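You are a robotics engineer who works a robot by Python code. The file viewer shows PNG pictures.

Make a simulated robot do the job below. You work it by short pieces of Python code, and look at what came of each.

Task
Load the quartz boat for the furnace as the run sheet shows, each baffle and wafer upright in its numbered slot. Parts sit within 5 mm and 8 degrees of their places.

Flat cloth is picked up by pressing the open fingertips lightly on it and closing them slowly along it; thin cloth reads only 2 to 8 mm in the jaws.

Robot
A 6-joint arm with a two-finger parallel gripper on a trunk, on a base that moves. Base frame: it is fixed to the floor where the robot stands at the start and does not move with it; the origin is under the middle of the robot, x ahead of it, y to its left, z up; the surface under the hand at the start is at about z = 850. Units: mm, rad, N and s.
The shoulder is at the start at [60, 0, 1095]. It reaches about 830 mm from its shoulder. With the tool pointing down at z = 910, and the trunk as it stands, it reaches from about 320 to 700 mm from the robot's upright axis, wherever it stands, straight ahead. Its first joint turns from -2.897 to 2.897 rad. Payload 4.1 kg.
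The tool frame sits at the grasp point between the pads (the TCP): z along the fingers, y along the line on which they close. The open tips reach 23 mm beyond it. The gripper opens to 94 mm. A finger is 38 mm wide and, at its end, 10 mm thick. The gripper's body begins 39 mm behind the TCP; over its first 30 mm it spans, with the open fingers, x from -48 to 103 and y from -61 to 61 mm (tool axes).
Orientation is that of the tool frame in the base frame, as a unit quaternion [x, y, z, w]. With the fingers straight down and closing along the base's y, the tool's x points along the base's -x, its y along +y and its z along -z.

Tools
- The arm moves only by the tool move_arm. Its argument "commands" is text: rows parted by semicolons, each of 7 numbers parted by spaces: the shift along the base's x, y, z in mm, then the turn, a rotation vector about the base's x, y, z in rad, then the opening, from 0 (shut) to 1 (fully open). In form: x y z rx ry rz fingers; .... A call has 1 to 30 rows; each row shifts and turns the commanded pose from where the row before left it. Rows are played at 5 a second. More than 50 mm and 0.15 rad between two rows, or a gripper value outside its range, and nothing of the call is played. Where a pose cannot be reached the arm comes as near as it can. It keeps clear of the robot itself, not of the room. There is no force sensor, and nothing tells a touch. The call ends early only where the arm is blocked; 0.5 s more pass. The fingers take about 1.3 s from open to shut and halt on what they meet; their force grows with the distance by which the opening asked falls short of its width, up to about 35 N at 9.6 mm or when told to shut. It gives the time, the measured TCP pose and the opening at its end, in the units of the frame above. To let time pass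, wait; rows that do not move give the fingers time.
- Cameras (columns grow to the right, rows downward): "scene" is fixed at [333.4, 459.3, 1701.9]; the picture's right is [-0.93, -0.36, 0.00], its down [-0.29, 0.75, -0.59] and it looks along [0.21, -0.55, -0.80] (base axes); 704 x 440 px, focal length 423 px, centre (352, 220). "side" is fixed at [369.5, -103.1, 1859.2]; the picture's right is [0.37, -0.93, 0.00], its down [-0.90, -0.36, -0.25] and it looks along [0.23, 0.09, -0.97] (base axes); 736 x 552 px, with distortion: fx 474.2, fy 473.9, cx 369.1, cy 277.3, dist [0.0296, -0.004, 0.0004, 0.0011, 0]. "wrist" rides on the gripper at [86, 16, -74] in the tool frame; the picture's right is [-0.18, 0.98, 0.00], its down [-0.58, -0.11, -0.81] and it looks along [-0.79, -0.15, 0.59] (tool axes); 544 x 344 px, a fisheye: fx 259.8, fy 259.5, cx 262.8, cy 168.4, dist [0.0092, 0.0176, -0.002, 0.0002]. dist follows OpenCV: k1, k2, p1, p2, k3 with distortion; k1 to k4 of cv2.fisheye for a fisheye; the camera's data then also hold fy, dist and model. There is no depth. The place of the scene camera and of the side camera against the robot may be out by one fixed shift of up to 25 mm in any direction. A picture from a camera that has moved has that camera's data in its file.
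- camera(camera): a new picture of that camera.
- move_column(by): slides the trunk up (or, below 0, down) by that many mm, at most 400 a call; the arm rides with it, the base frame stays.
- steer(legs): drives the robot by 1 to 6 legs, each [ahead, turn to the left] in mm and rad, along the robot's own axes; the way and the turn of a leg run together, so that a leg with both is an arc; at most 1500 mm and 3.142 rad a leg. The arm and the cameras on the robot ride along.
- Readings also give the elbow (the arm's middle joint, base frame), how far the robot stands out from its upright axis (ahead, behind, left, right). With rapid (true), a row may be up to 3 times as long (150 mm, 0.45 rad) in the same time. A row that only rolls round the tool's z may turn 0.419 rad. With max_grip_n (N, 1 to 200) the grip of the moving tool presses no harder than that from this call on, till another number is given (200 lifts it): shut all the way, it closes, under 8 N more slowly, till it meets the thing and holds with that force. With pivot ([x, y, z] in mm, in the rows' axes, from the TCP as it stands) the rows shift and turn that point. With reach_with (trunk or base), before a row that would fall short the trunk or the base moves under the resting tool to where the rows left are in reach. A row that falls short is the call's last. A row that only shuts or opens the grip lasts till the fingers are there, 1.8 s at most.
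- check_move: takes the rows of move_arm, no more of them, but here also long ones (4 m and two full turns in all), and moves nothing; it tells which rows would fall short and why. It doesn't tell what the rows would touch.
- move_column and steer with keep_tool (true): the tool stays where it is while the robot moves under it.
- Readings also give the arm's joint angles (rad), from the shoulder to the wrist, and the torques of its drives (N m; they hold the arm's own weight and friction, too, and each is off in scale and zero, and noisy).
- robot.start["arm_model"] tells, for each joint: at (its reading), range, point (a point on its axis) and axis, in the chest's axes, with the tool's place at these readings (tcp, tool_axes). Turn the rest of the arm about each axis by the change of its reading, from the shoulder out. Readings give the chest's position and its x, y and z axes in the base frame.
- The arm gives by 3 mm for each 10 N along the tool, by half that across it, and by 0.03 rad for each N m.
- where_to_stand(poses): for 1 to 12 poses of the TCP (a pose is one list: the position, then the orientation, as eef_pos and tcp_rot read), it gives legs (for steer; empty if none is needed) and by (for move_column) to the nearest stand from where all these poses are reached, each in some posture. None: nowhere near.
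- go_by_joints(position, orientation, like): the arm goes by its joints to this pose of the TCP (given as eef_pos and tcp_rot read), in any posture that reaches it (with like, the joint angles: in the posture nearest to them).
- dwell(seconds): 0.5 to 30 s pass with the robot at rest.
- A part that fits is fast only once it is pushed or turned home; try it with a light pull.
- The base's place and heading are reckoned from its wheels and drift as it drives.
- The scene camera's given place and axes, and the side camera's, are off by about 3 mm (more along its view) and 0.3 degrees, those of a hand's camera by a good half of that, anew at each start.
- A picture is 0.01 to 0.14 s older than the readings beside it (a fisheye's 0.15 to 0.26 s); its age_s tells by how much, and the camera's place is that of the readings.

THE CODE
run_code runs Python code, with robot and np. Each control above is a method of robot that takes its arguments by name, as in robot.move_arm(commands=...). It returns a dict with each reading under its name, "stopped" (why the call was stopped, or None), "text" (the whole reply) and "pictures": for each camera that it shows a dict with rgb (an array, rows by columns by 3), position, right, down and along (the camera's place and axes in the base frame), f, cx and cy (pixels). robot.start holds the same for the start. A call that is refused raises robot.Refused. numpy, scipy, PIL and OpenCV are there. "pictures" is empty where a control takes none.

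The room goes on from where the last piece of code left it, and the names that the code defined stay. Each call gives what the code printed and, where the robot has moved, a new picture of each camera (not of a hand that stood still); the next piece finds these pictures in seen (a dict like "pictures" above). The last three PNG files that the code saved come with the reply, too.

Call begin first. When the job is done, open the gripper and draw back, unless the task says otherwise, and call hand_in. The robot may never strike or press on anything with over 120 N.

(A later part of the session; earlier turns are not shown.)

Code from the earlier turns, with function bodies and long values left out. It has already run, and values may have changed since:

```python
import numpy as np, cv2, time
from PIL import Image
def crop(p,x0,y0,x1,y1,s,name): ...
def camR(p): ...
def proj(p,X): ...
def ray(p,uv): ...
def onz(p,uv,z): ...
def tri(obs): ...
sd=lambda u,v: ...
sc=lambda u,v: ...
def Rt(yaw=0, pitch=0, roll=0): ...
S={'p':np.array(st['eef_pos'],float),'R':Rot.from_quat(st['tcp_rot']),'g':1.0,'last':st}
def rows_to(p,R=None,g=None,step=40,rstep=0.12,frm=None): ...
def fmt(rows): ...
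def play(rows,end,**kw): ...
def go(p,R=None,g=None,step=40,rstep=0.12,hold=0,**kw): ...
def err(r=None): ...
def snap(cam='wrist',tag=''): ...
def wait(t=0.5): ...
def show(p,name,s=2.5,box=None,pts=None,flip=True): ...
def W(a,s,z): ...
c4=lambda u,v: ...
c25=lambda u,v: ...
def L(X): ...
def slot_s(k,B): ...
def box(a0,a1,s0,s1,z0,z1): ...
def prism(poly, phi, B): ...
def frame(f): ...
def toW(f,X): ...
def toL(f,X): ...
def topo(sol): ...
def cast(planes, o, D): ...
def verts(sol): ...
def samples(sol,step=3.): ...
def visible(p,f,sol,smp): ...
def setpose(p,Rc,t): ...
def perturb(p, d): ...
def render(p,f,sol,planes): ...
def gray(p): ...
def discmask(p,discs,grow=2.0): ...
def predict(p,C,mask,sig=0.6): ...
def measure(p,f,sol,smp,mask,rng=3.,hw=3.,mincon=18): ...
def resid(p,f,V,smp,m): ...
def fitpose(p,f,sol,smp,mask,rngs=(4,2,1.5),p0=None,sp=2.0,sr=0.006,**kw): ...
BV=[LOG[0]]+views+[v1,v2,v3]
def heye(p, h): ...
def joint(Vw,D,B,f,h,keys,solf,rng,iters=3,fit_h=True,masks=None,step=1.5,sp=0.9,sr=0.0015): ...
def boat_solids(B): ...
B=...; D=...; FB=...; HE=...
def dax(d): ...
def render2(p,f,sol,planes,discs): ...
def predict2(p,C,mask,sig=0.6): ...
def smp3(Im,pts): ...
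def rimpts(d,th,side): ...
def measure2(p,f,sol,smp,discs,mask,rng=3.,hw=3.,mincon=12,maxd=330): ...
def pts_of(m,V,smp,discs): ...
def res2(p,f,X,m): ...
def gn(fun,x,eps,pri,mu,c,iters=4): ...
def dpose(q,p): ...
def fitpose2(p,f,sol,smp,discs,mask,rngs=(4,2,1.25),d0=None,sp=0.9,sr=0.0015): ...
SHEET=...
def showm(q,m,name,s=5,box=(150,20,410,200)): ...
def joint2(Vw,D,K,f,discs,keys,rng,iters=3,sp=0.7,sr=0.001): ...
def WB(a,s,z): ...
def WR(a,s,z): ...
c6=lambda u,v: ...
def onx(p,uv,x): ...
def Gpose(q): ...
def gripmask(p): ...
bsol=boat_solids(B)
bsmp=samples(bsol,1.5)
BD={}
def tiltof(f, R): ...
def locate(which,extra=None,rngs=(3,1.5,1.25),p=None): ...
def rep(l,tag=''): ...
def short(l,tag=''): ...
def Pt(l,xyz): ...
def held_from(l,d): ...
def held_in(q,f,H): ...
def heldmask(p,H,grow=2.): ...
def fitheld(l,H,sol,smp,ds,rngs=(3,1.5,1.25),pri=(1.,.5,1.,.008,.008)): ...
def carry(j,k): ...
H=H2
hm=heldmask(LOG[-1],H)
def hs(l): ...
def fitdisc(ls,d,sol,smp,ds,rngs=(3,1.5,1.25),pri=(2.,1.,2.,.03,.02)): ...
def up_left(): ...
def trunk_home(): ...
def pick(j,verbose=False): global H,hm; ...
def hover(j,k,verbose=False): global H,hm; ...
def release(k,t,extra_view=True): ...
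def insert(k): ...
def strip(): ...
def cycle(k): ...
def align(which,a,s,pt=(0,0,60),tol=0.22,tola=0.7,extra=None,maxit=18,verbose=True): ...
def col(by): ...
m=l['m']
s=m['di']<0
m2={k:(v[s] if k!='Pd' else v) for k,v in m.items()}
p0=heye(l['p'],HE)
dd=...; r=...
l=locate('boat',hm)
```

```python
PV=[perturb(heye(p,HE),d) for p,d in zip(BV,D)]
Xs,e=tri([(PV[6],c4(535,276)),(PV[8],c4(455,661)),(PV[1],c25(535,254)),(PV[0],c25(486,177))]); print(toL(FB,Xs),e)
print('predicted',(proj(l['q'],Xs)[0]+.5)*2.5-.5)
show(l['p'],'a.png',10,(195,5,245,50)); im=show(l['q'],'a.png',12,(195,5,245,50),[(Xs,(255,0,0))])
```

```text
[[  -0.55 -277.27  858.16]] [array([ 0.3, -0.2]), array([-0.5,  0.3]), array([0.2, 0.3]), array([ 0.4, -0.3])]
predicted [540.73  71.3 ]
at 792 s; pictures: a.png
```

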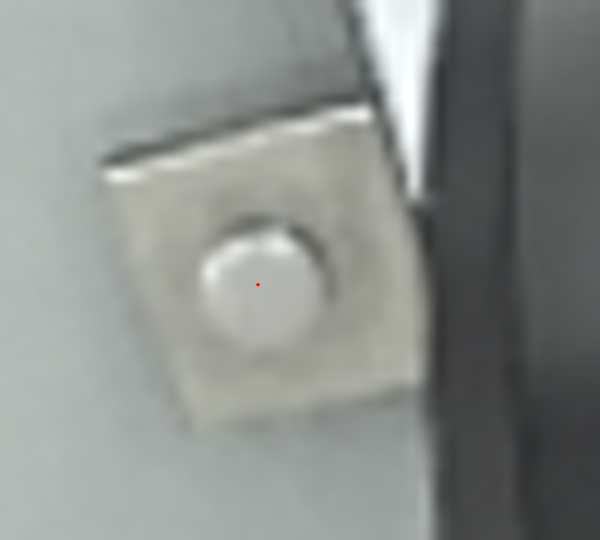

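```python
s=slot_s(20,B); pt=H['c']+[0,0,25]; Rf,_=frame(FB)
def al20():
    for it in range(12):
        l=locate('boat',hm); X=Pt(l,pt); e=np.array([-X[0],s+0.1-X[1],0]); print('  err',e[:2],np.round(l['tilt'],1),l['e'])
        assert l['e'][0]>300 and l['e'][1]<0.35 and np.abs(e).max()<4
        if abs(e[1])<0.25+0.015*it and abs(e[0])<0.7: return l
        go(S['p']+Rf@e*0.8)
    raise RuntimeError('no alignment')
l=al20(); d=hs(l); col(round(942-d['c'][2],1)); l=al20(); d=hs(l)
for z in(935,930,926,922.8):
    z0=d['c'][2]; by=round(z-z0,1); col(by); l=locate('boat',hm); d=hs(l)
    assert abs(d['c'][2]-z0-by)<1.0 and abs(d['c'][1]-s)<1.2
S['pin']=l['p']; show(l['p'],'a.png',6,(190,0,330,140))
```

```text
err [1.23 0.37] [ 1.5  3.9 -3.9] (401, 0.18)
  err [-0.08 -0.07] [ 3.5  4.2 -3.2] (393, 0.18)
disc [   0.19 -237.42  962.98] lean 4.6 yaw -1.8 pitch 4.2 (393, 0.18) tq [-0.02, -14.22, -0.05, -5.54, 0.12, -0.08, -0.06]
  err [-0.16 -0.09] [ 3.1  2.8 -4.2] (360, 0.19)
disc [   0.23 -237.39  941.66] lean 4.2 yaw -2.8 pitch 2.8 (360, 0.19) tq [0.01, -14.85, -0.29, -5.58, 0.11, 0.0, -0.09]
disc [   0.29 -237.5   934.74] lean 4.2 yaw -2.9 pitch 4.0 (338, 0.16) tq [-0.18, -14.82, -0.29, -5.58, 0.08, -0.02, -0.02]
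disc [   0.59 -237.5   929.86] lean 2.9 yaw -1.4 pitch 4.1 (338, 0.18) tq [-0.14, -14.57, -0.01, -5.68, 0.15, -0.01, -0.05]
disc [   0.53 -237.49  926.9 ] lean 2.0 yaw -0.2 pitch 1.6 (345, 0.21) tq [0.09, -14.43, -0.1, -5.64, 0.14, -0.06, -0.07]
disc [  -0.1  -237.5   922.53] lean 4.6 yaw -1.3 pitch 5.5 (339, 0.21) tq [-0.06, -14.67, -0.04, -6.11, 0.19, -0.43, -0.07]
at 799 s; pictures: scene, wrist, side, a.png
```

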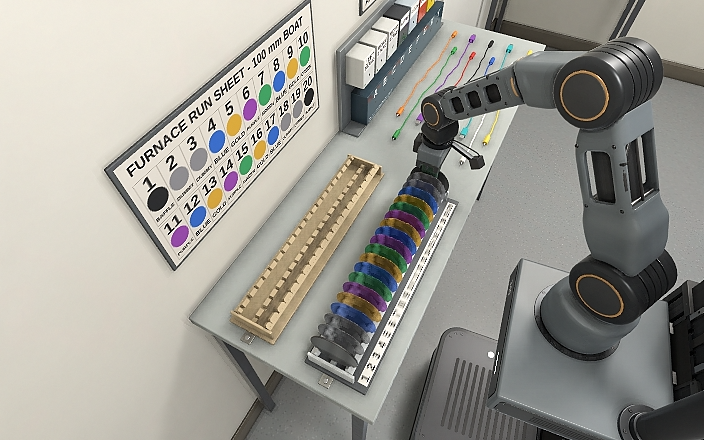

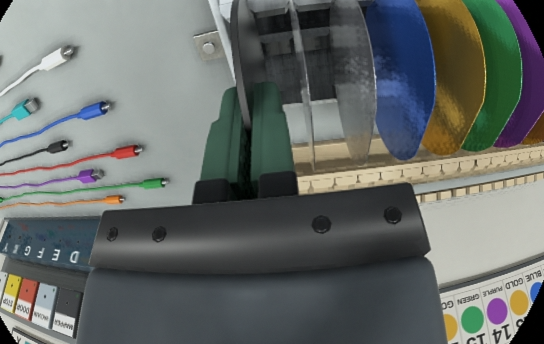

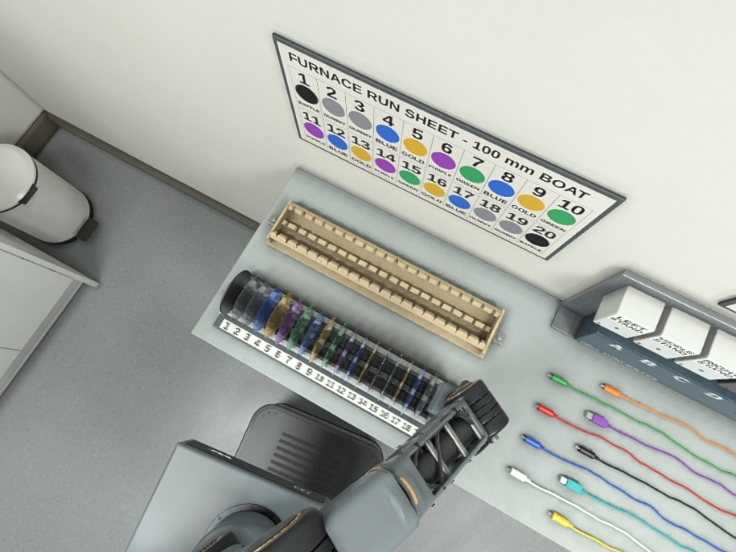

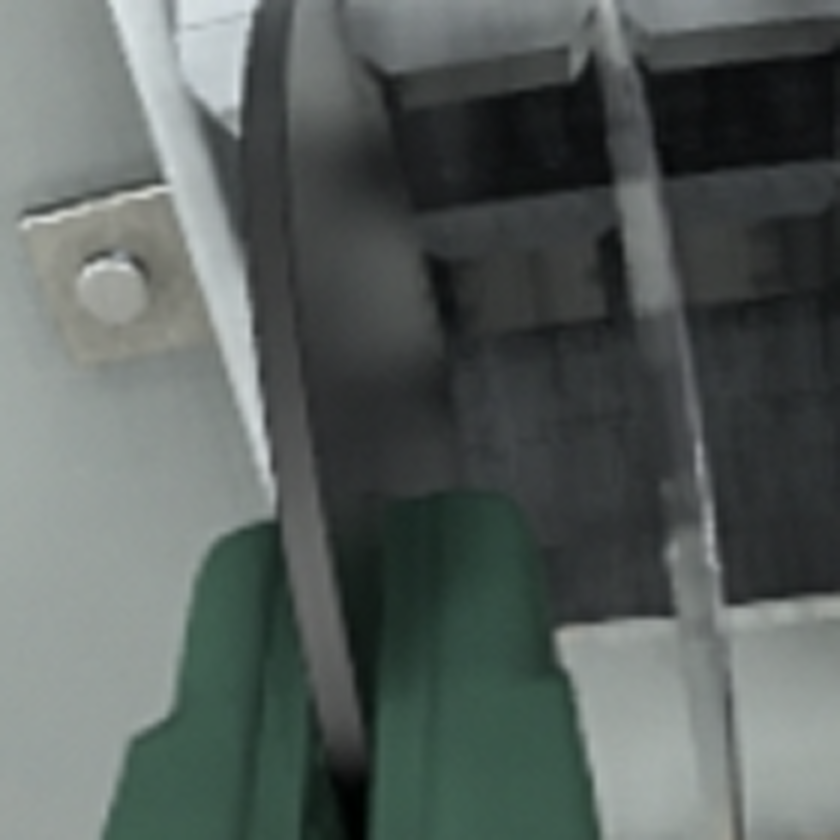

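```python
release(20,H['t'])
FV=[]
for s in(-220,-130,-40,50,140,230):
    go(WB(-85,s,1026),Rt(FB[2]),step=35); FV.append(locate('boat')); print(s,FV[-1]['e'])
for k in range(1,21):
    ls=sorted(FV,key=lambda l:abs(l['g'][1]+18-slot_s(k,B)))[:2]
    d,ms,e,sg=fitdisc(ls,BD[k],bsol,bsmp,BD,rngs=(2.5,1.25))
    print(k,SHEET[k-1],np.round(d['c']-[0,slot_s(k,B),922],1),'lean %.1f yaw %.1f'%(np.degrees(d['lean']),np.degrees(d['yaw'])),e)
def upright(l): return show(l['p'],None,2.4,(0,0,544,200))[::-1,::-1]
Image.fromarray(np.vstack([upright(FV[5]),upright(FV[4]),upright(FV[3])])).save('a.png'); Image.fromarray(np.vstack([upright(FV[2]),upright(FV[1]),upright(FV[0])])).save('b.png')
```

```text
placed 20 baffle off [-0.15  0.01  0.21] lean -0.3 yaw 0.1 deg (139, 0.14)
-220 (2402, 0.11)
-130 (3032, 0.13)
-40 (3420, 0.12)
50 (3303, 0.12)
140 (2774, 0.12)
230 (1837, 0.14)
1 baffle [ 0.3  0.8 -0.3] lean -0.7 yaw 0.1 (89, 0.12)
2 dummy [-0.3 -0.3  0.6] lean 0.2 yaw 0.0 (104, 0.15)
3 dummy [ 0.2  0.5 -0. ] lean -0.4 yaw 0.3 (84, 0.17)
4 blue [-0.3  0.4  0.2] lean 0.1 yaw -0.2 (100, 0.14)
5 gold [ 0.   0.7 -0.1] lean -1.1 yaw 0.2 (89, 0.23)
6 purple [0.3 0.6 0.4] lean -0.1 yaw 0.1 (132, 0.17)
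7 green [0.  0.3 0.5] lean -0.3 yaw 0.2 (105, 0.2)
8 blue [ 0.  -0.  -0.3] lean -0.4 yaw 0.2 (79, 0.19)
9 gold [-0.2  0.4  1.1] lean -0.3 yaw 0.2 (106, 0.19)
10 green [ 0.5 -0.1 -0.4] lean 0.3 yaw 0.1 (81, 0.14)
11 purple [-0.1 -0.5  0.8] lean 0.7 yaw 0.1 (84, 0.21)
12 blue [ 0.5  0.2 -0.9] lean 0.5 yaw 0.1 (86, 0.21)
13 gold [0.2 0.4 0.2] lean -0.3 yaw 0.1 (109, 0.16)
14 purple [ 0.4  0.2 -0.6] lean 0.1 yaw 0.1 (96, 0.2)
15 green [ 0.4  0.  -1. ] lean 0.2 yaw 0.1 (79, 0.15)
16 gold [-0.3  0.5  1.3] lean -1.0 yaw 0.2 (98, 0.16)
17 blue [ 0.4 -0.2 -0.4] lean 0.3 yaw 0.0 (106, 0.17)
18 dummy [ 0.3 -0.5 -0.4] lean 0.8 yaw -0.2 (88, 0.28)
19 dummy [-0.3 -0.5  1.3] lean 0.7 yaw 0.2 (48, 0.17)
20 baffle [-0.1  0.1  0.7] lean -0.5 yaw 0.0 (66, 0.12)
at 814 s; pictures: scene, wrist, side, a.png, b.png
```

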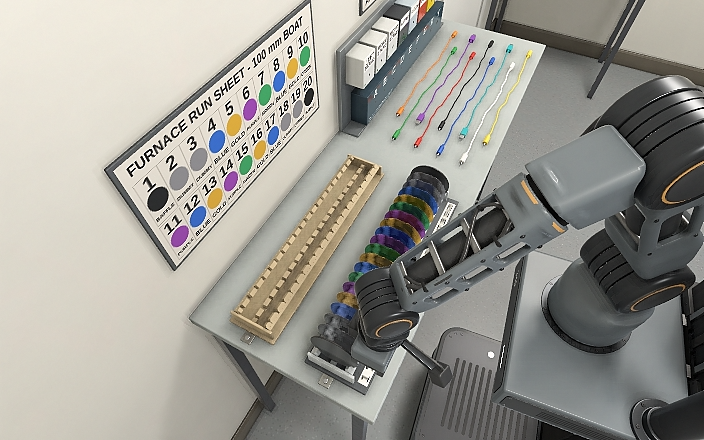

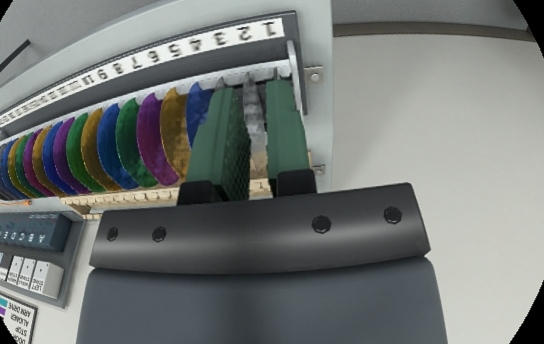

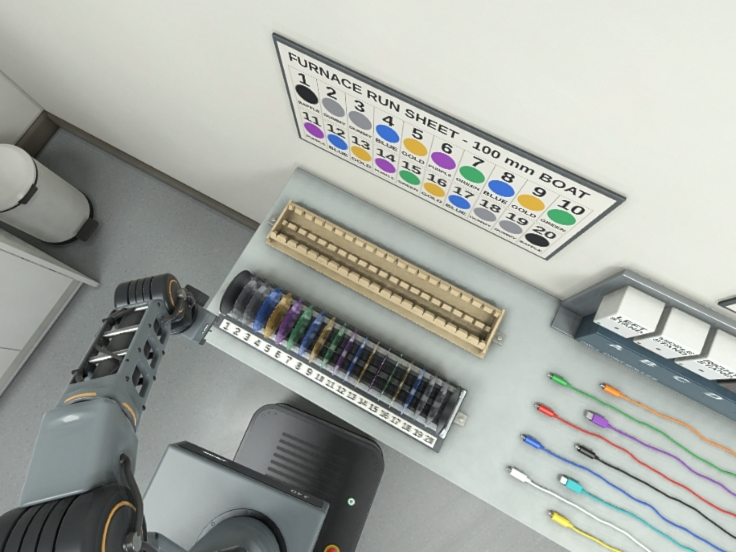

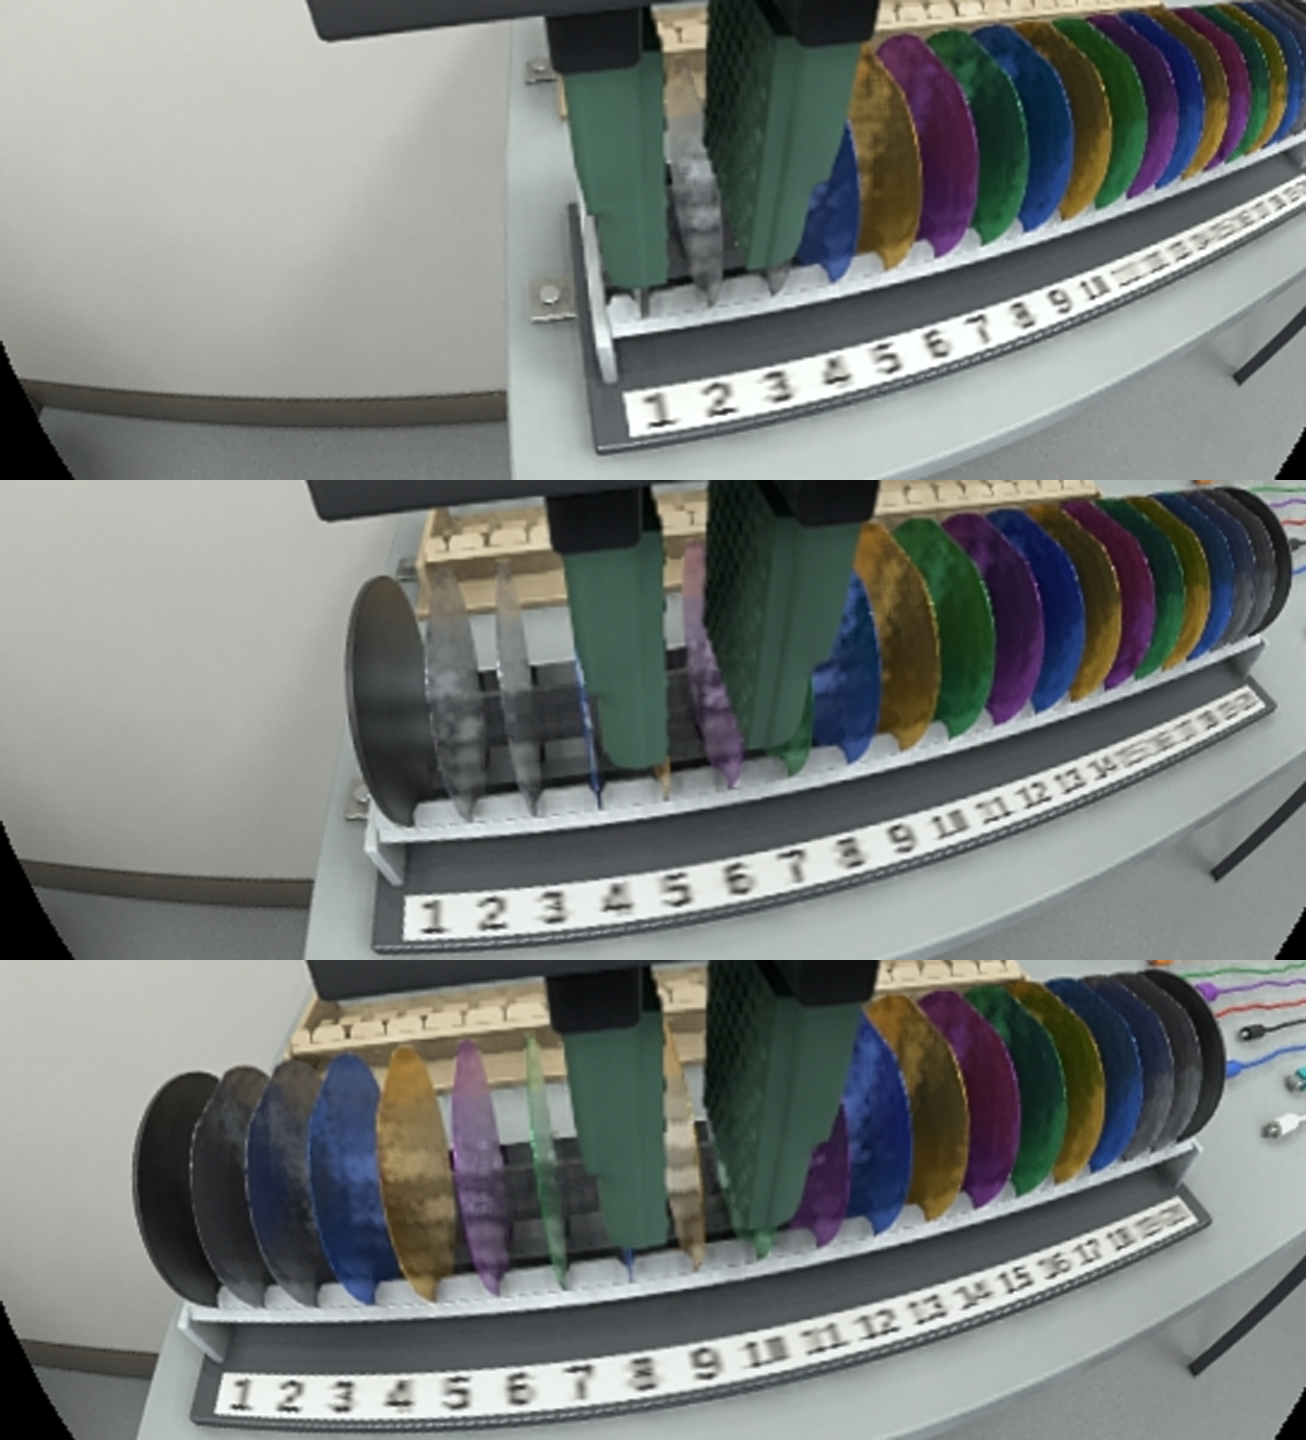

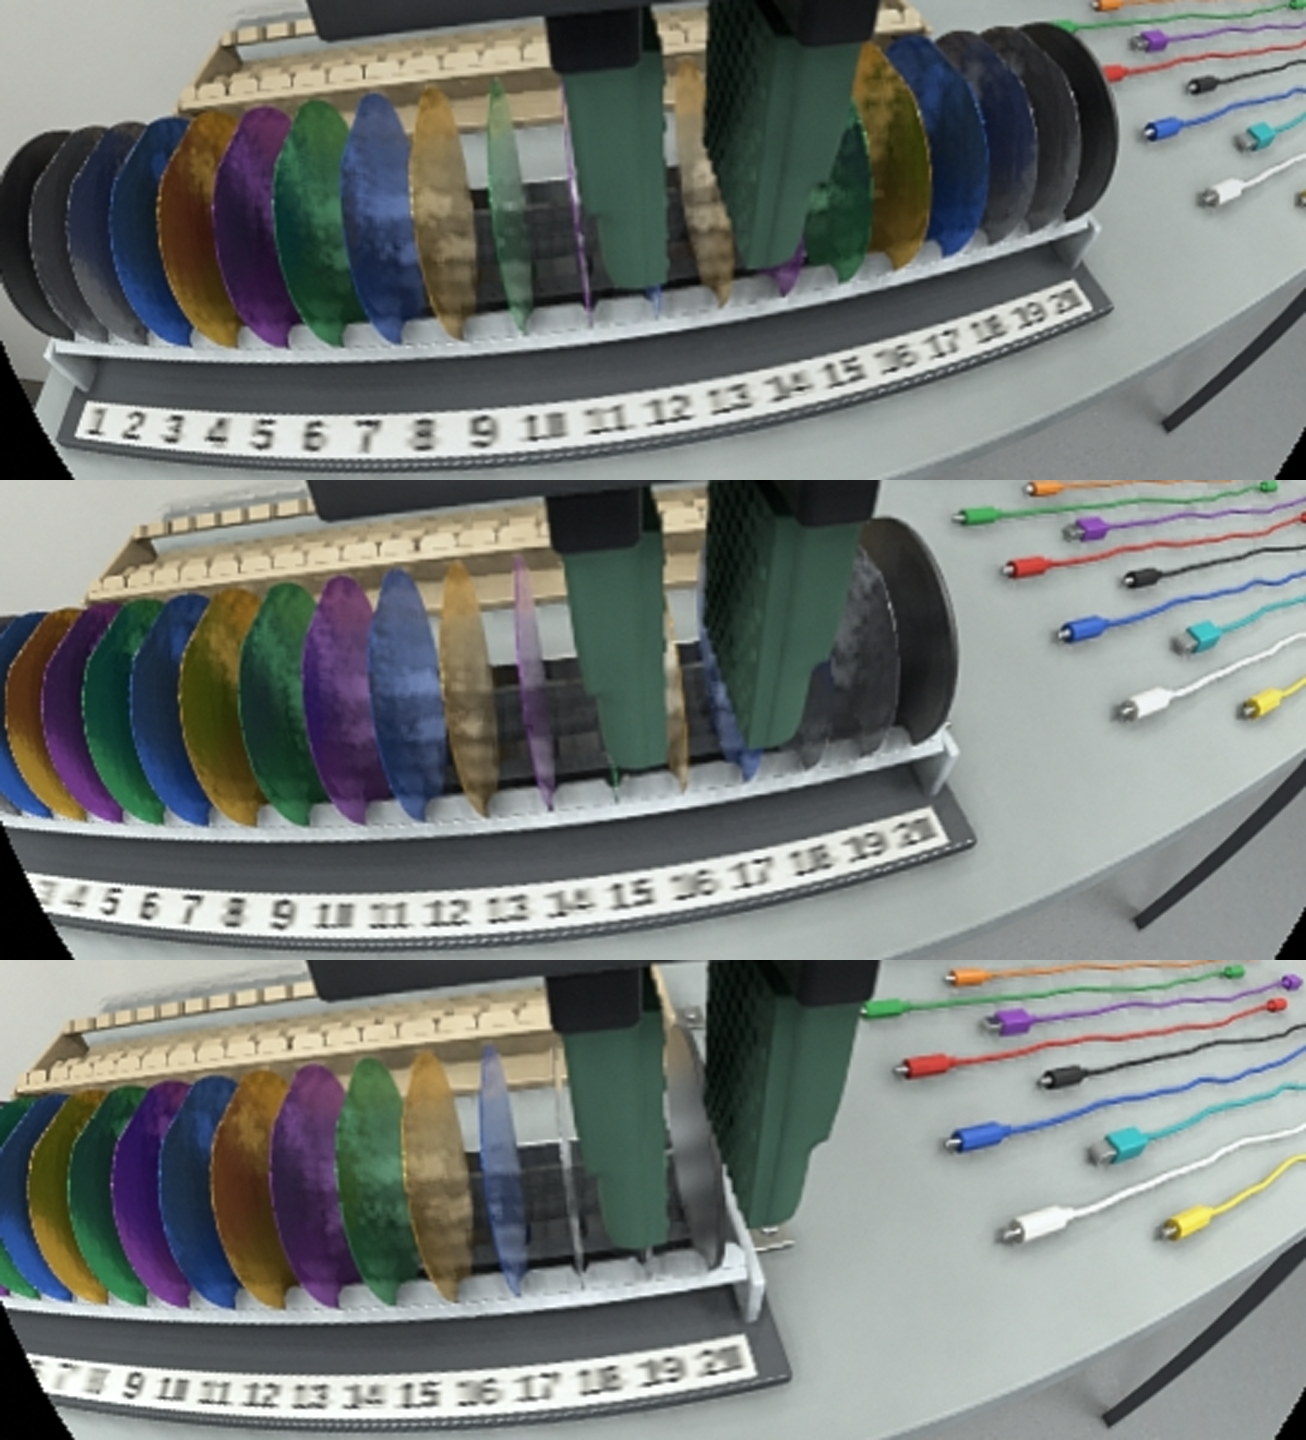

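```python
go(WB(-85,230,1160),step=35); go(S['p'],g=1.0); go([340,-230,1170],Rt(0),step=35); r=wait(2); print(r['eef_pos'],r['width'])
ps=robot.camera(camera='scene')['pictures']['scene']; crop(ps,90,0,480,420,3,'a.png')
```

```text
[340.7, -230.6, 1171.6] 93.9
at 822 s; pictures: scene, wrist, side, a.png
```

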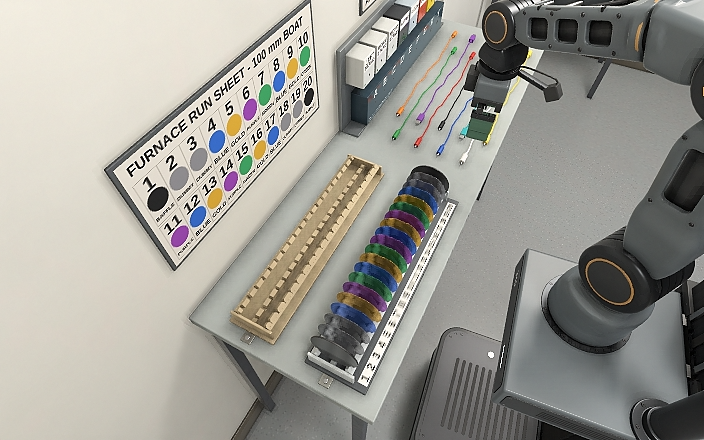

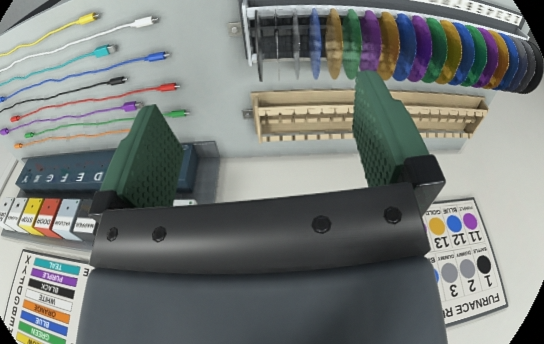

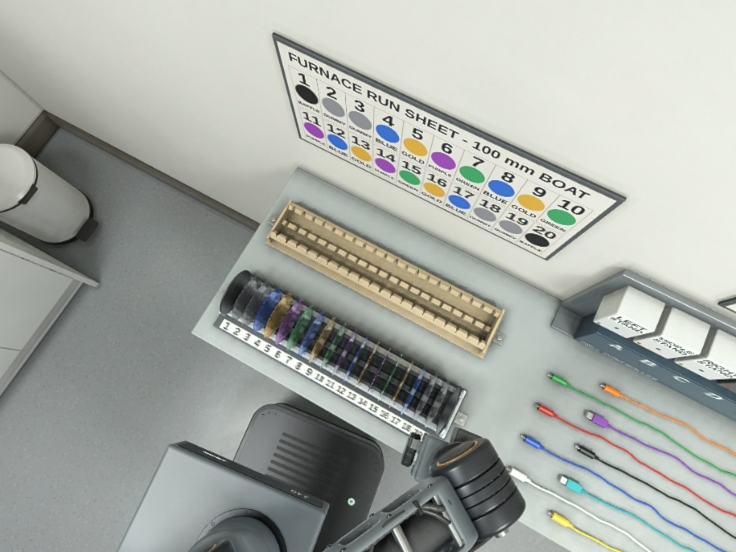

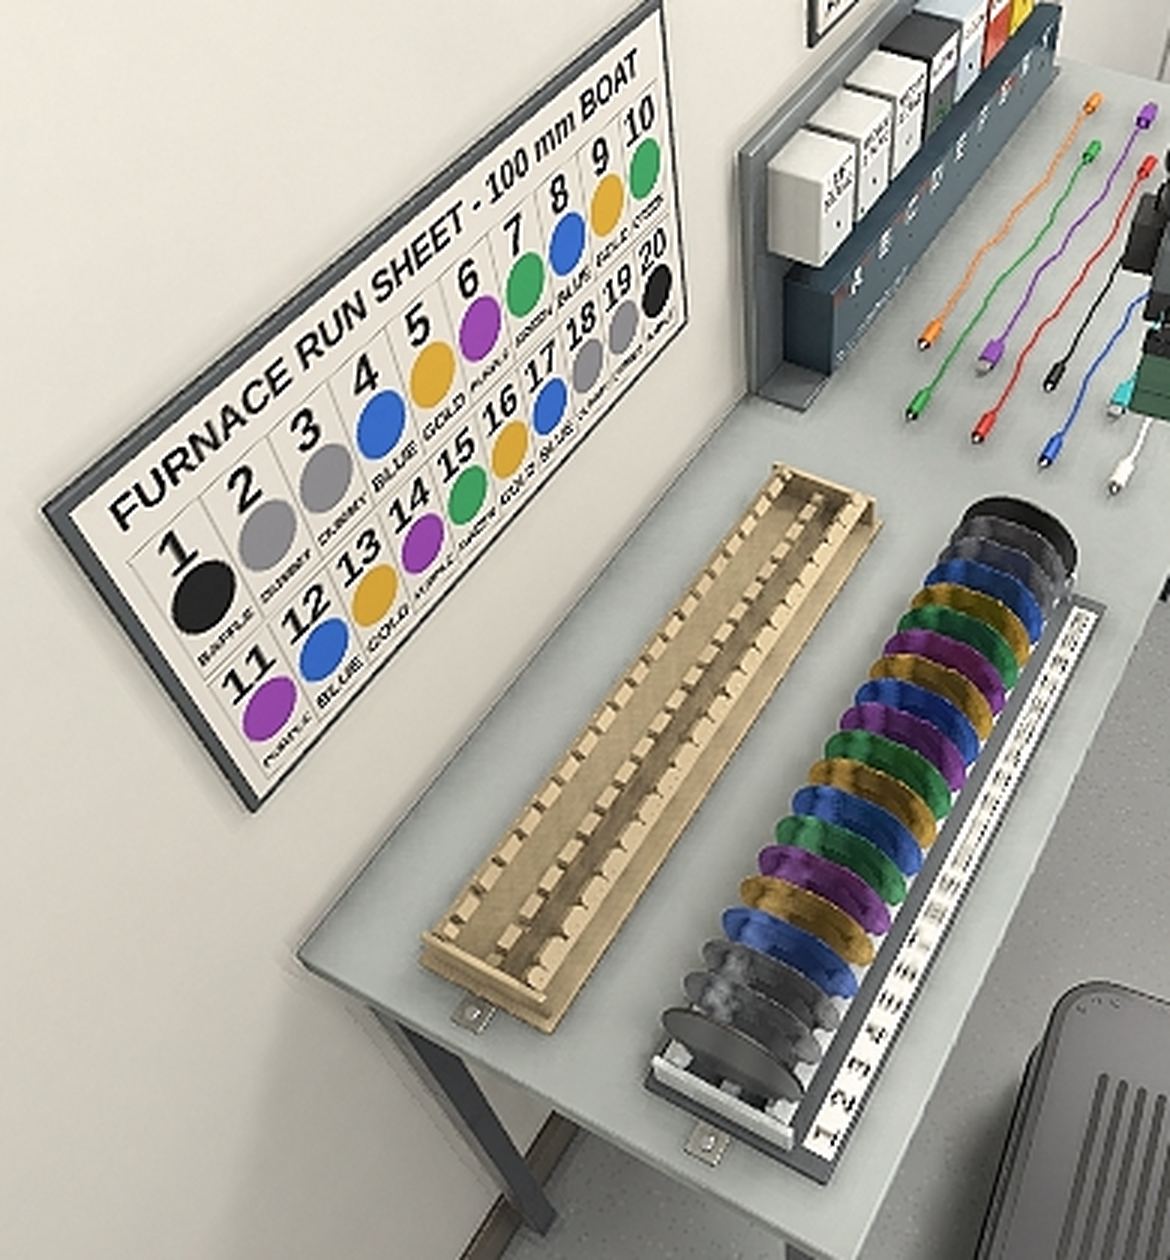

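Request:
hand_in()

```text
Handed in.
```

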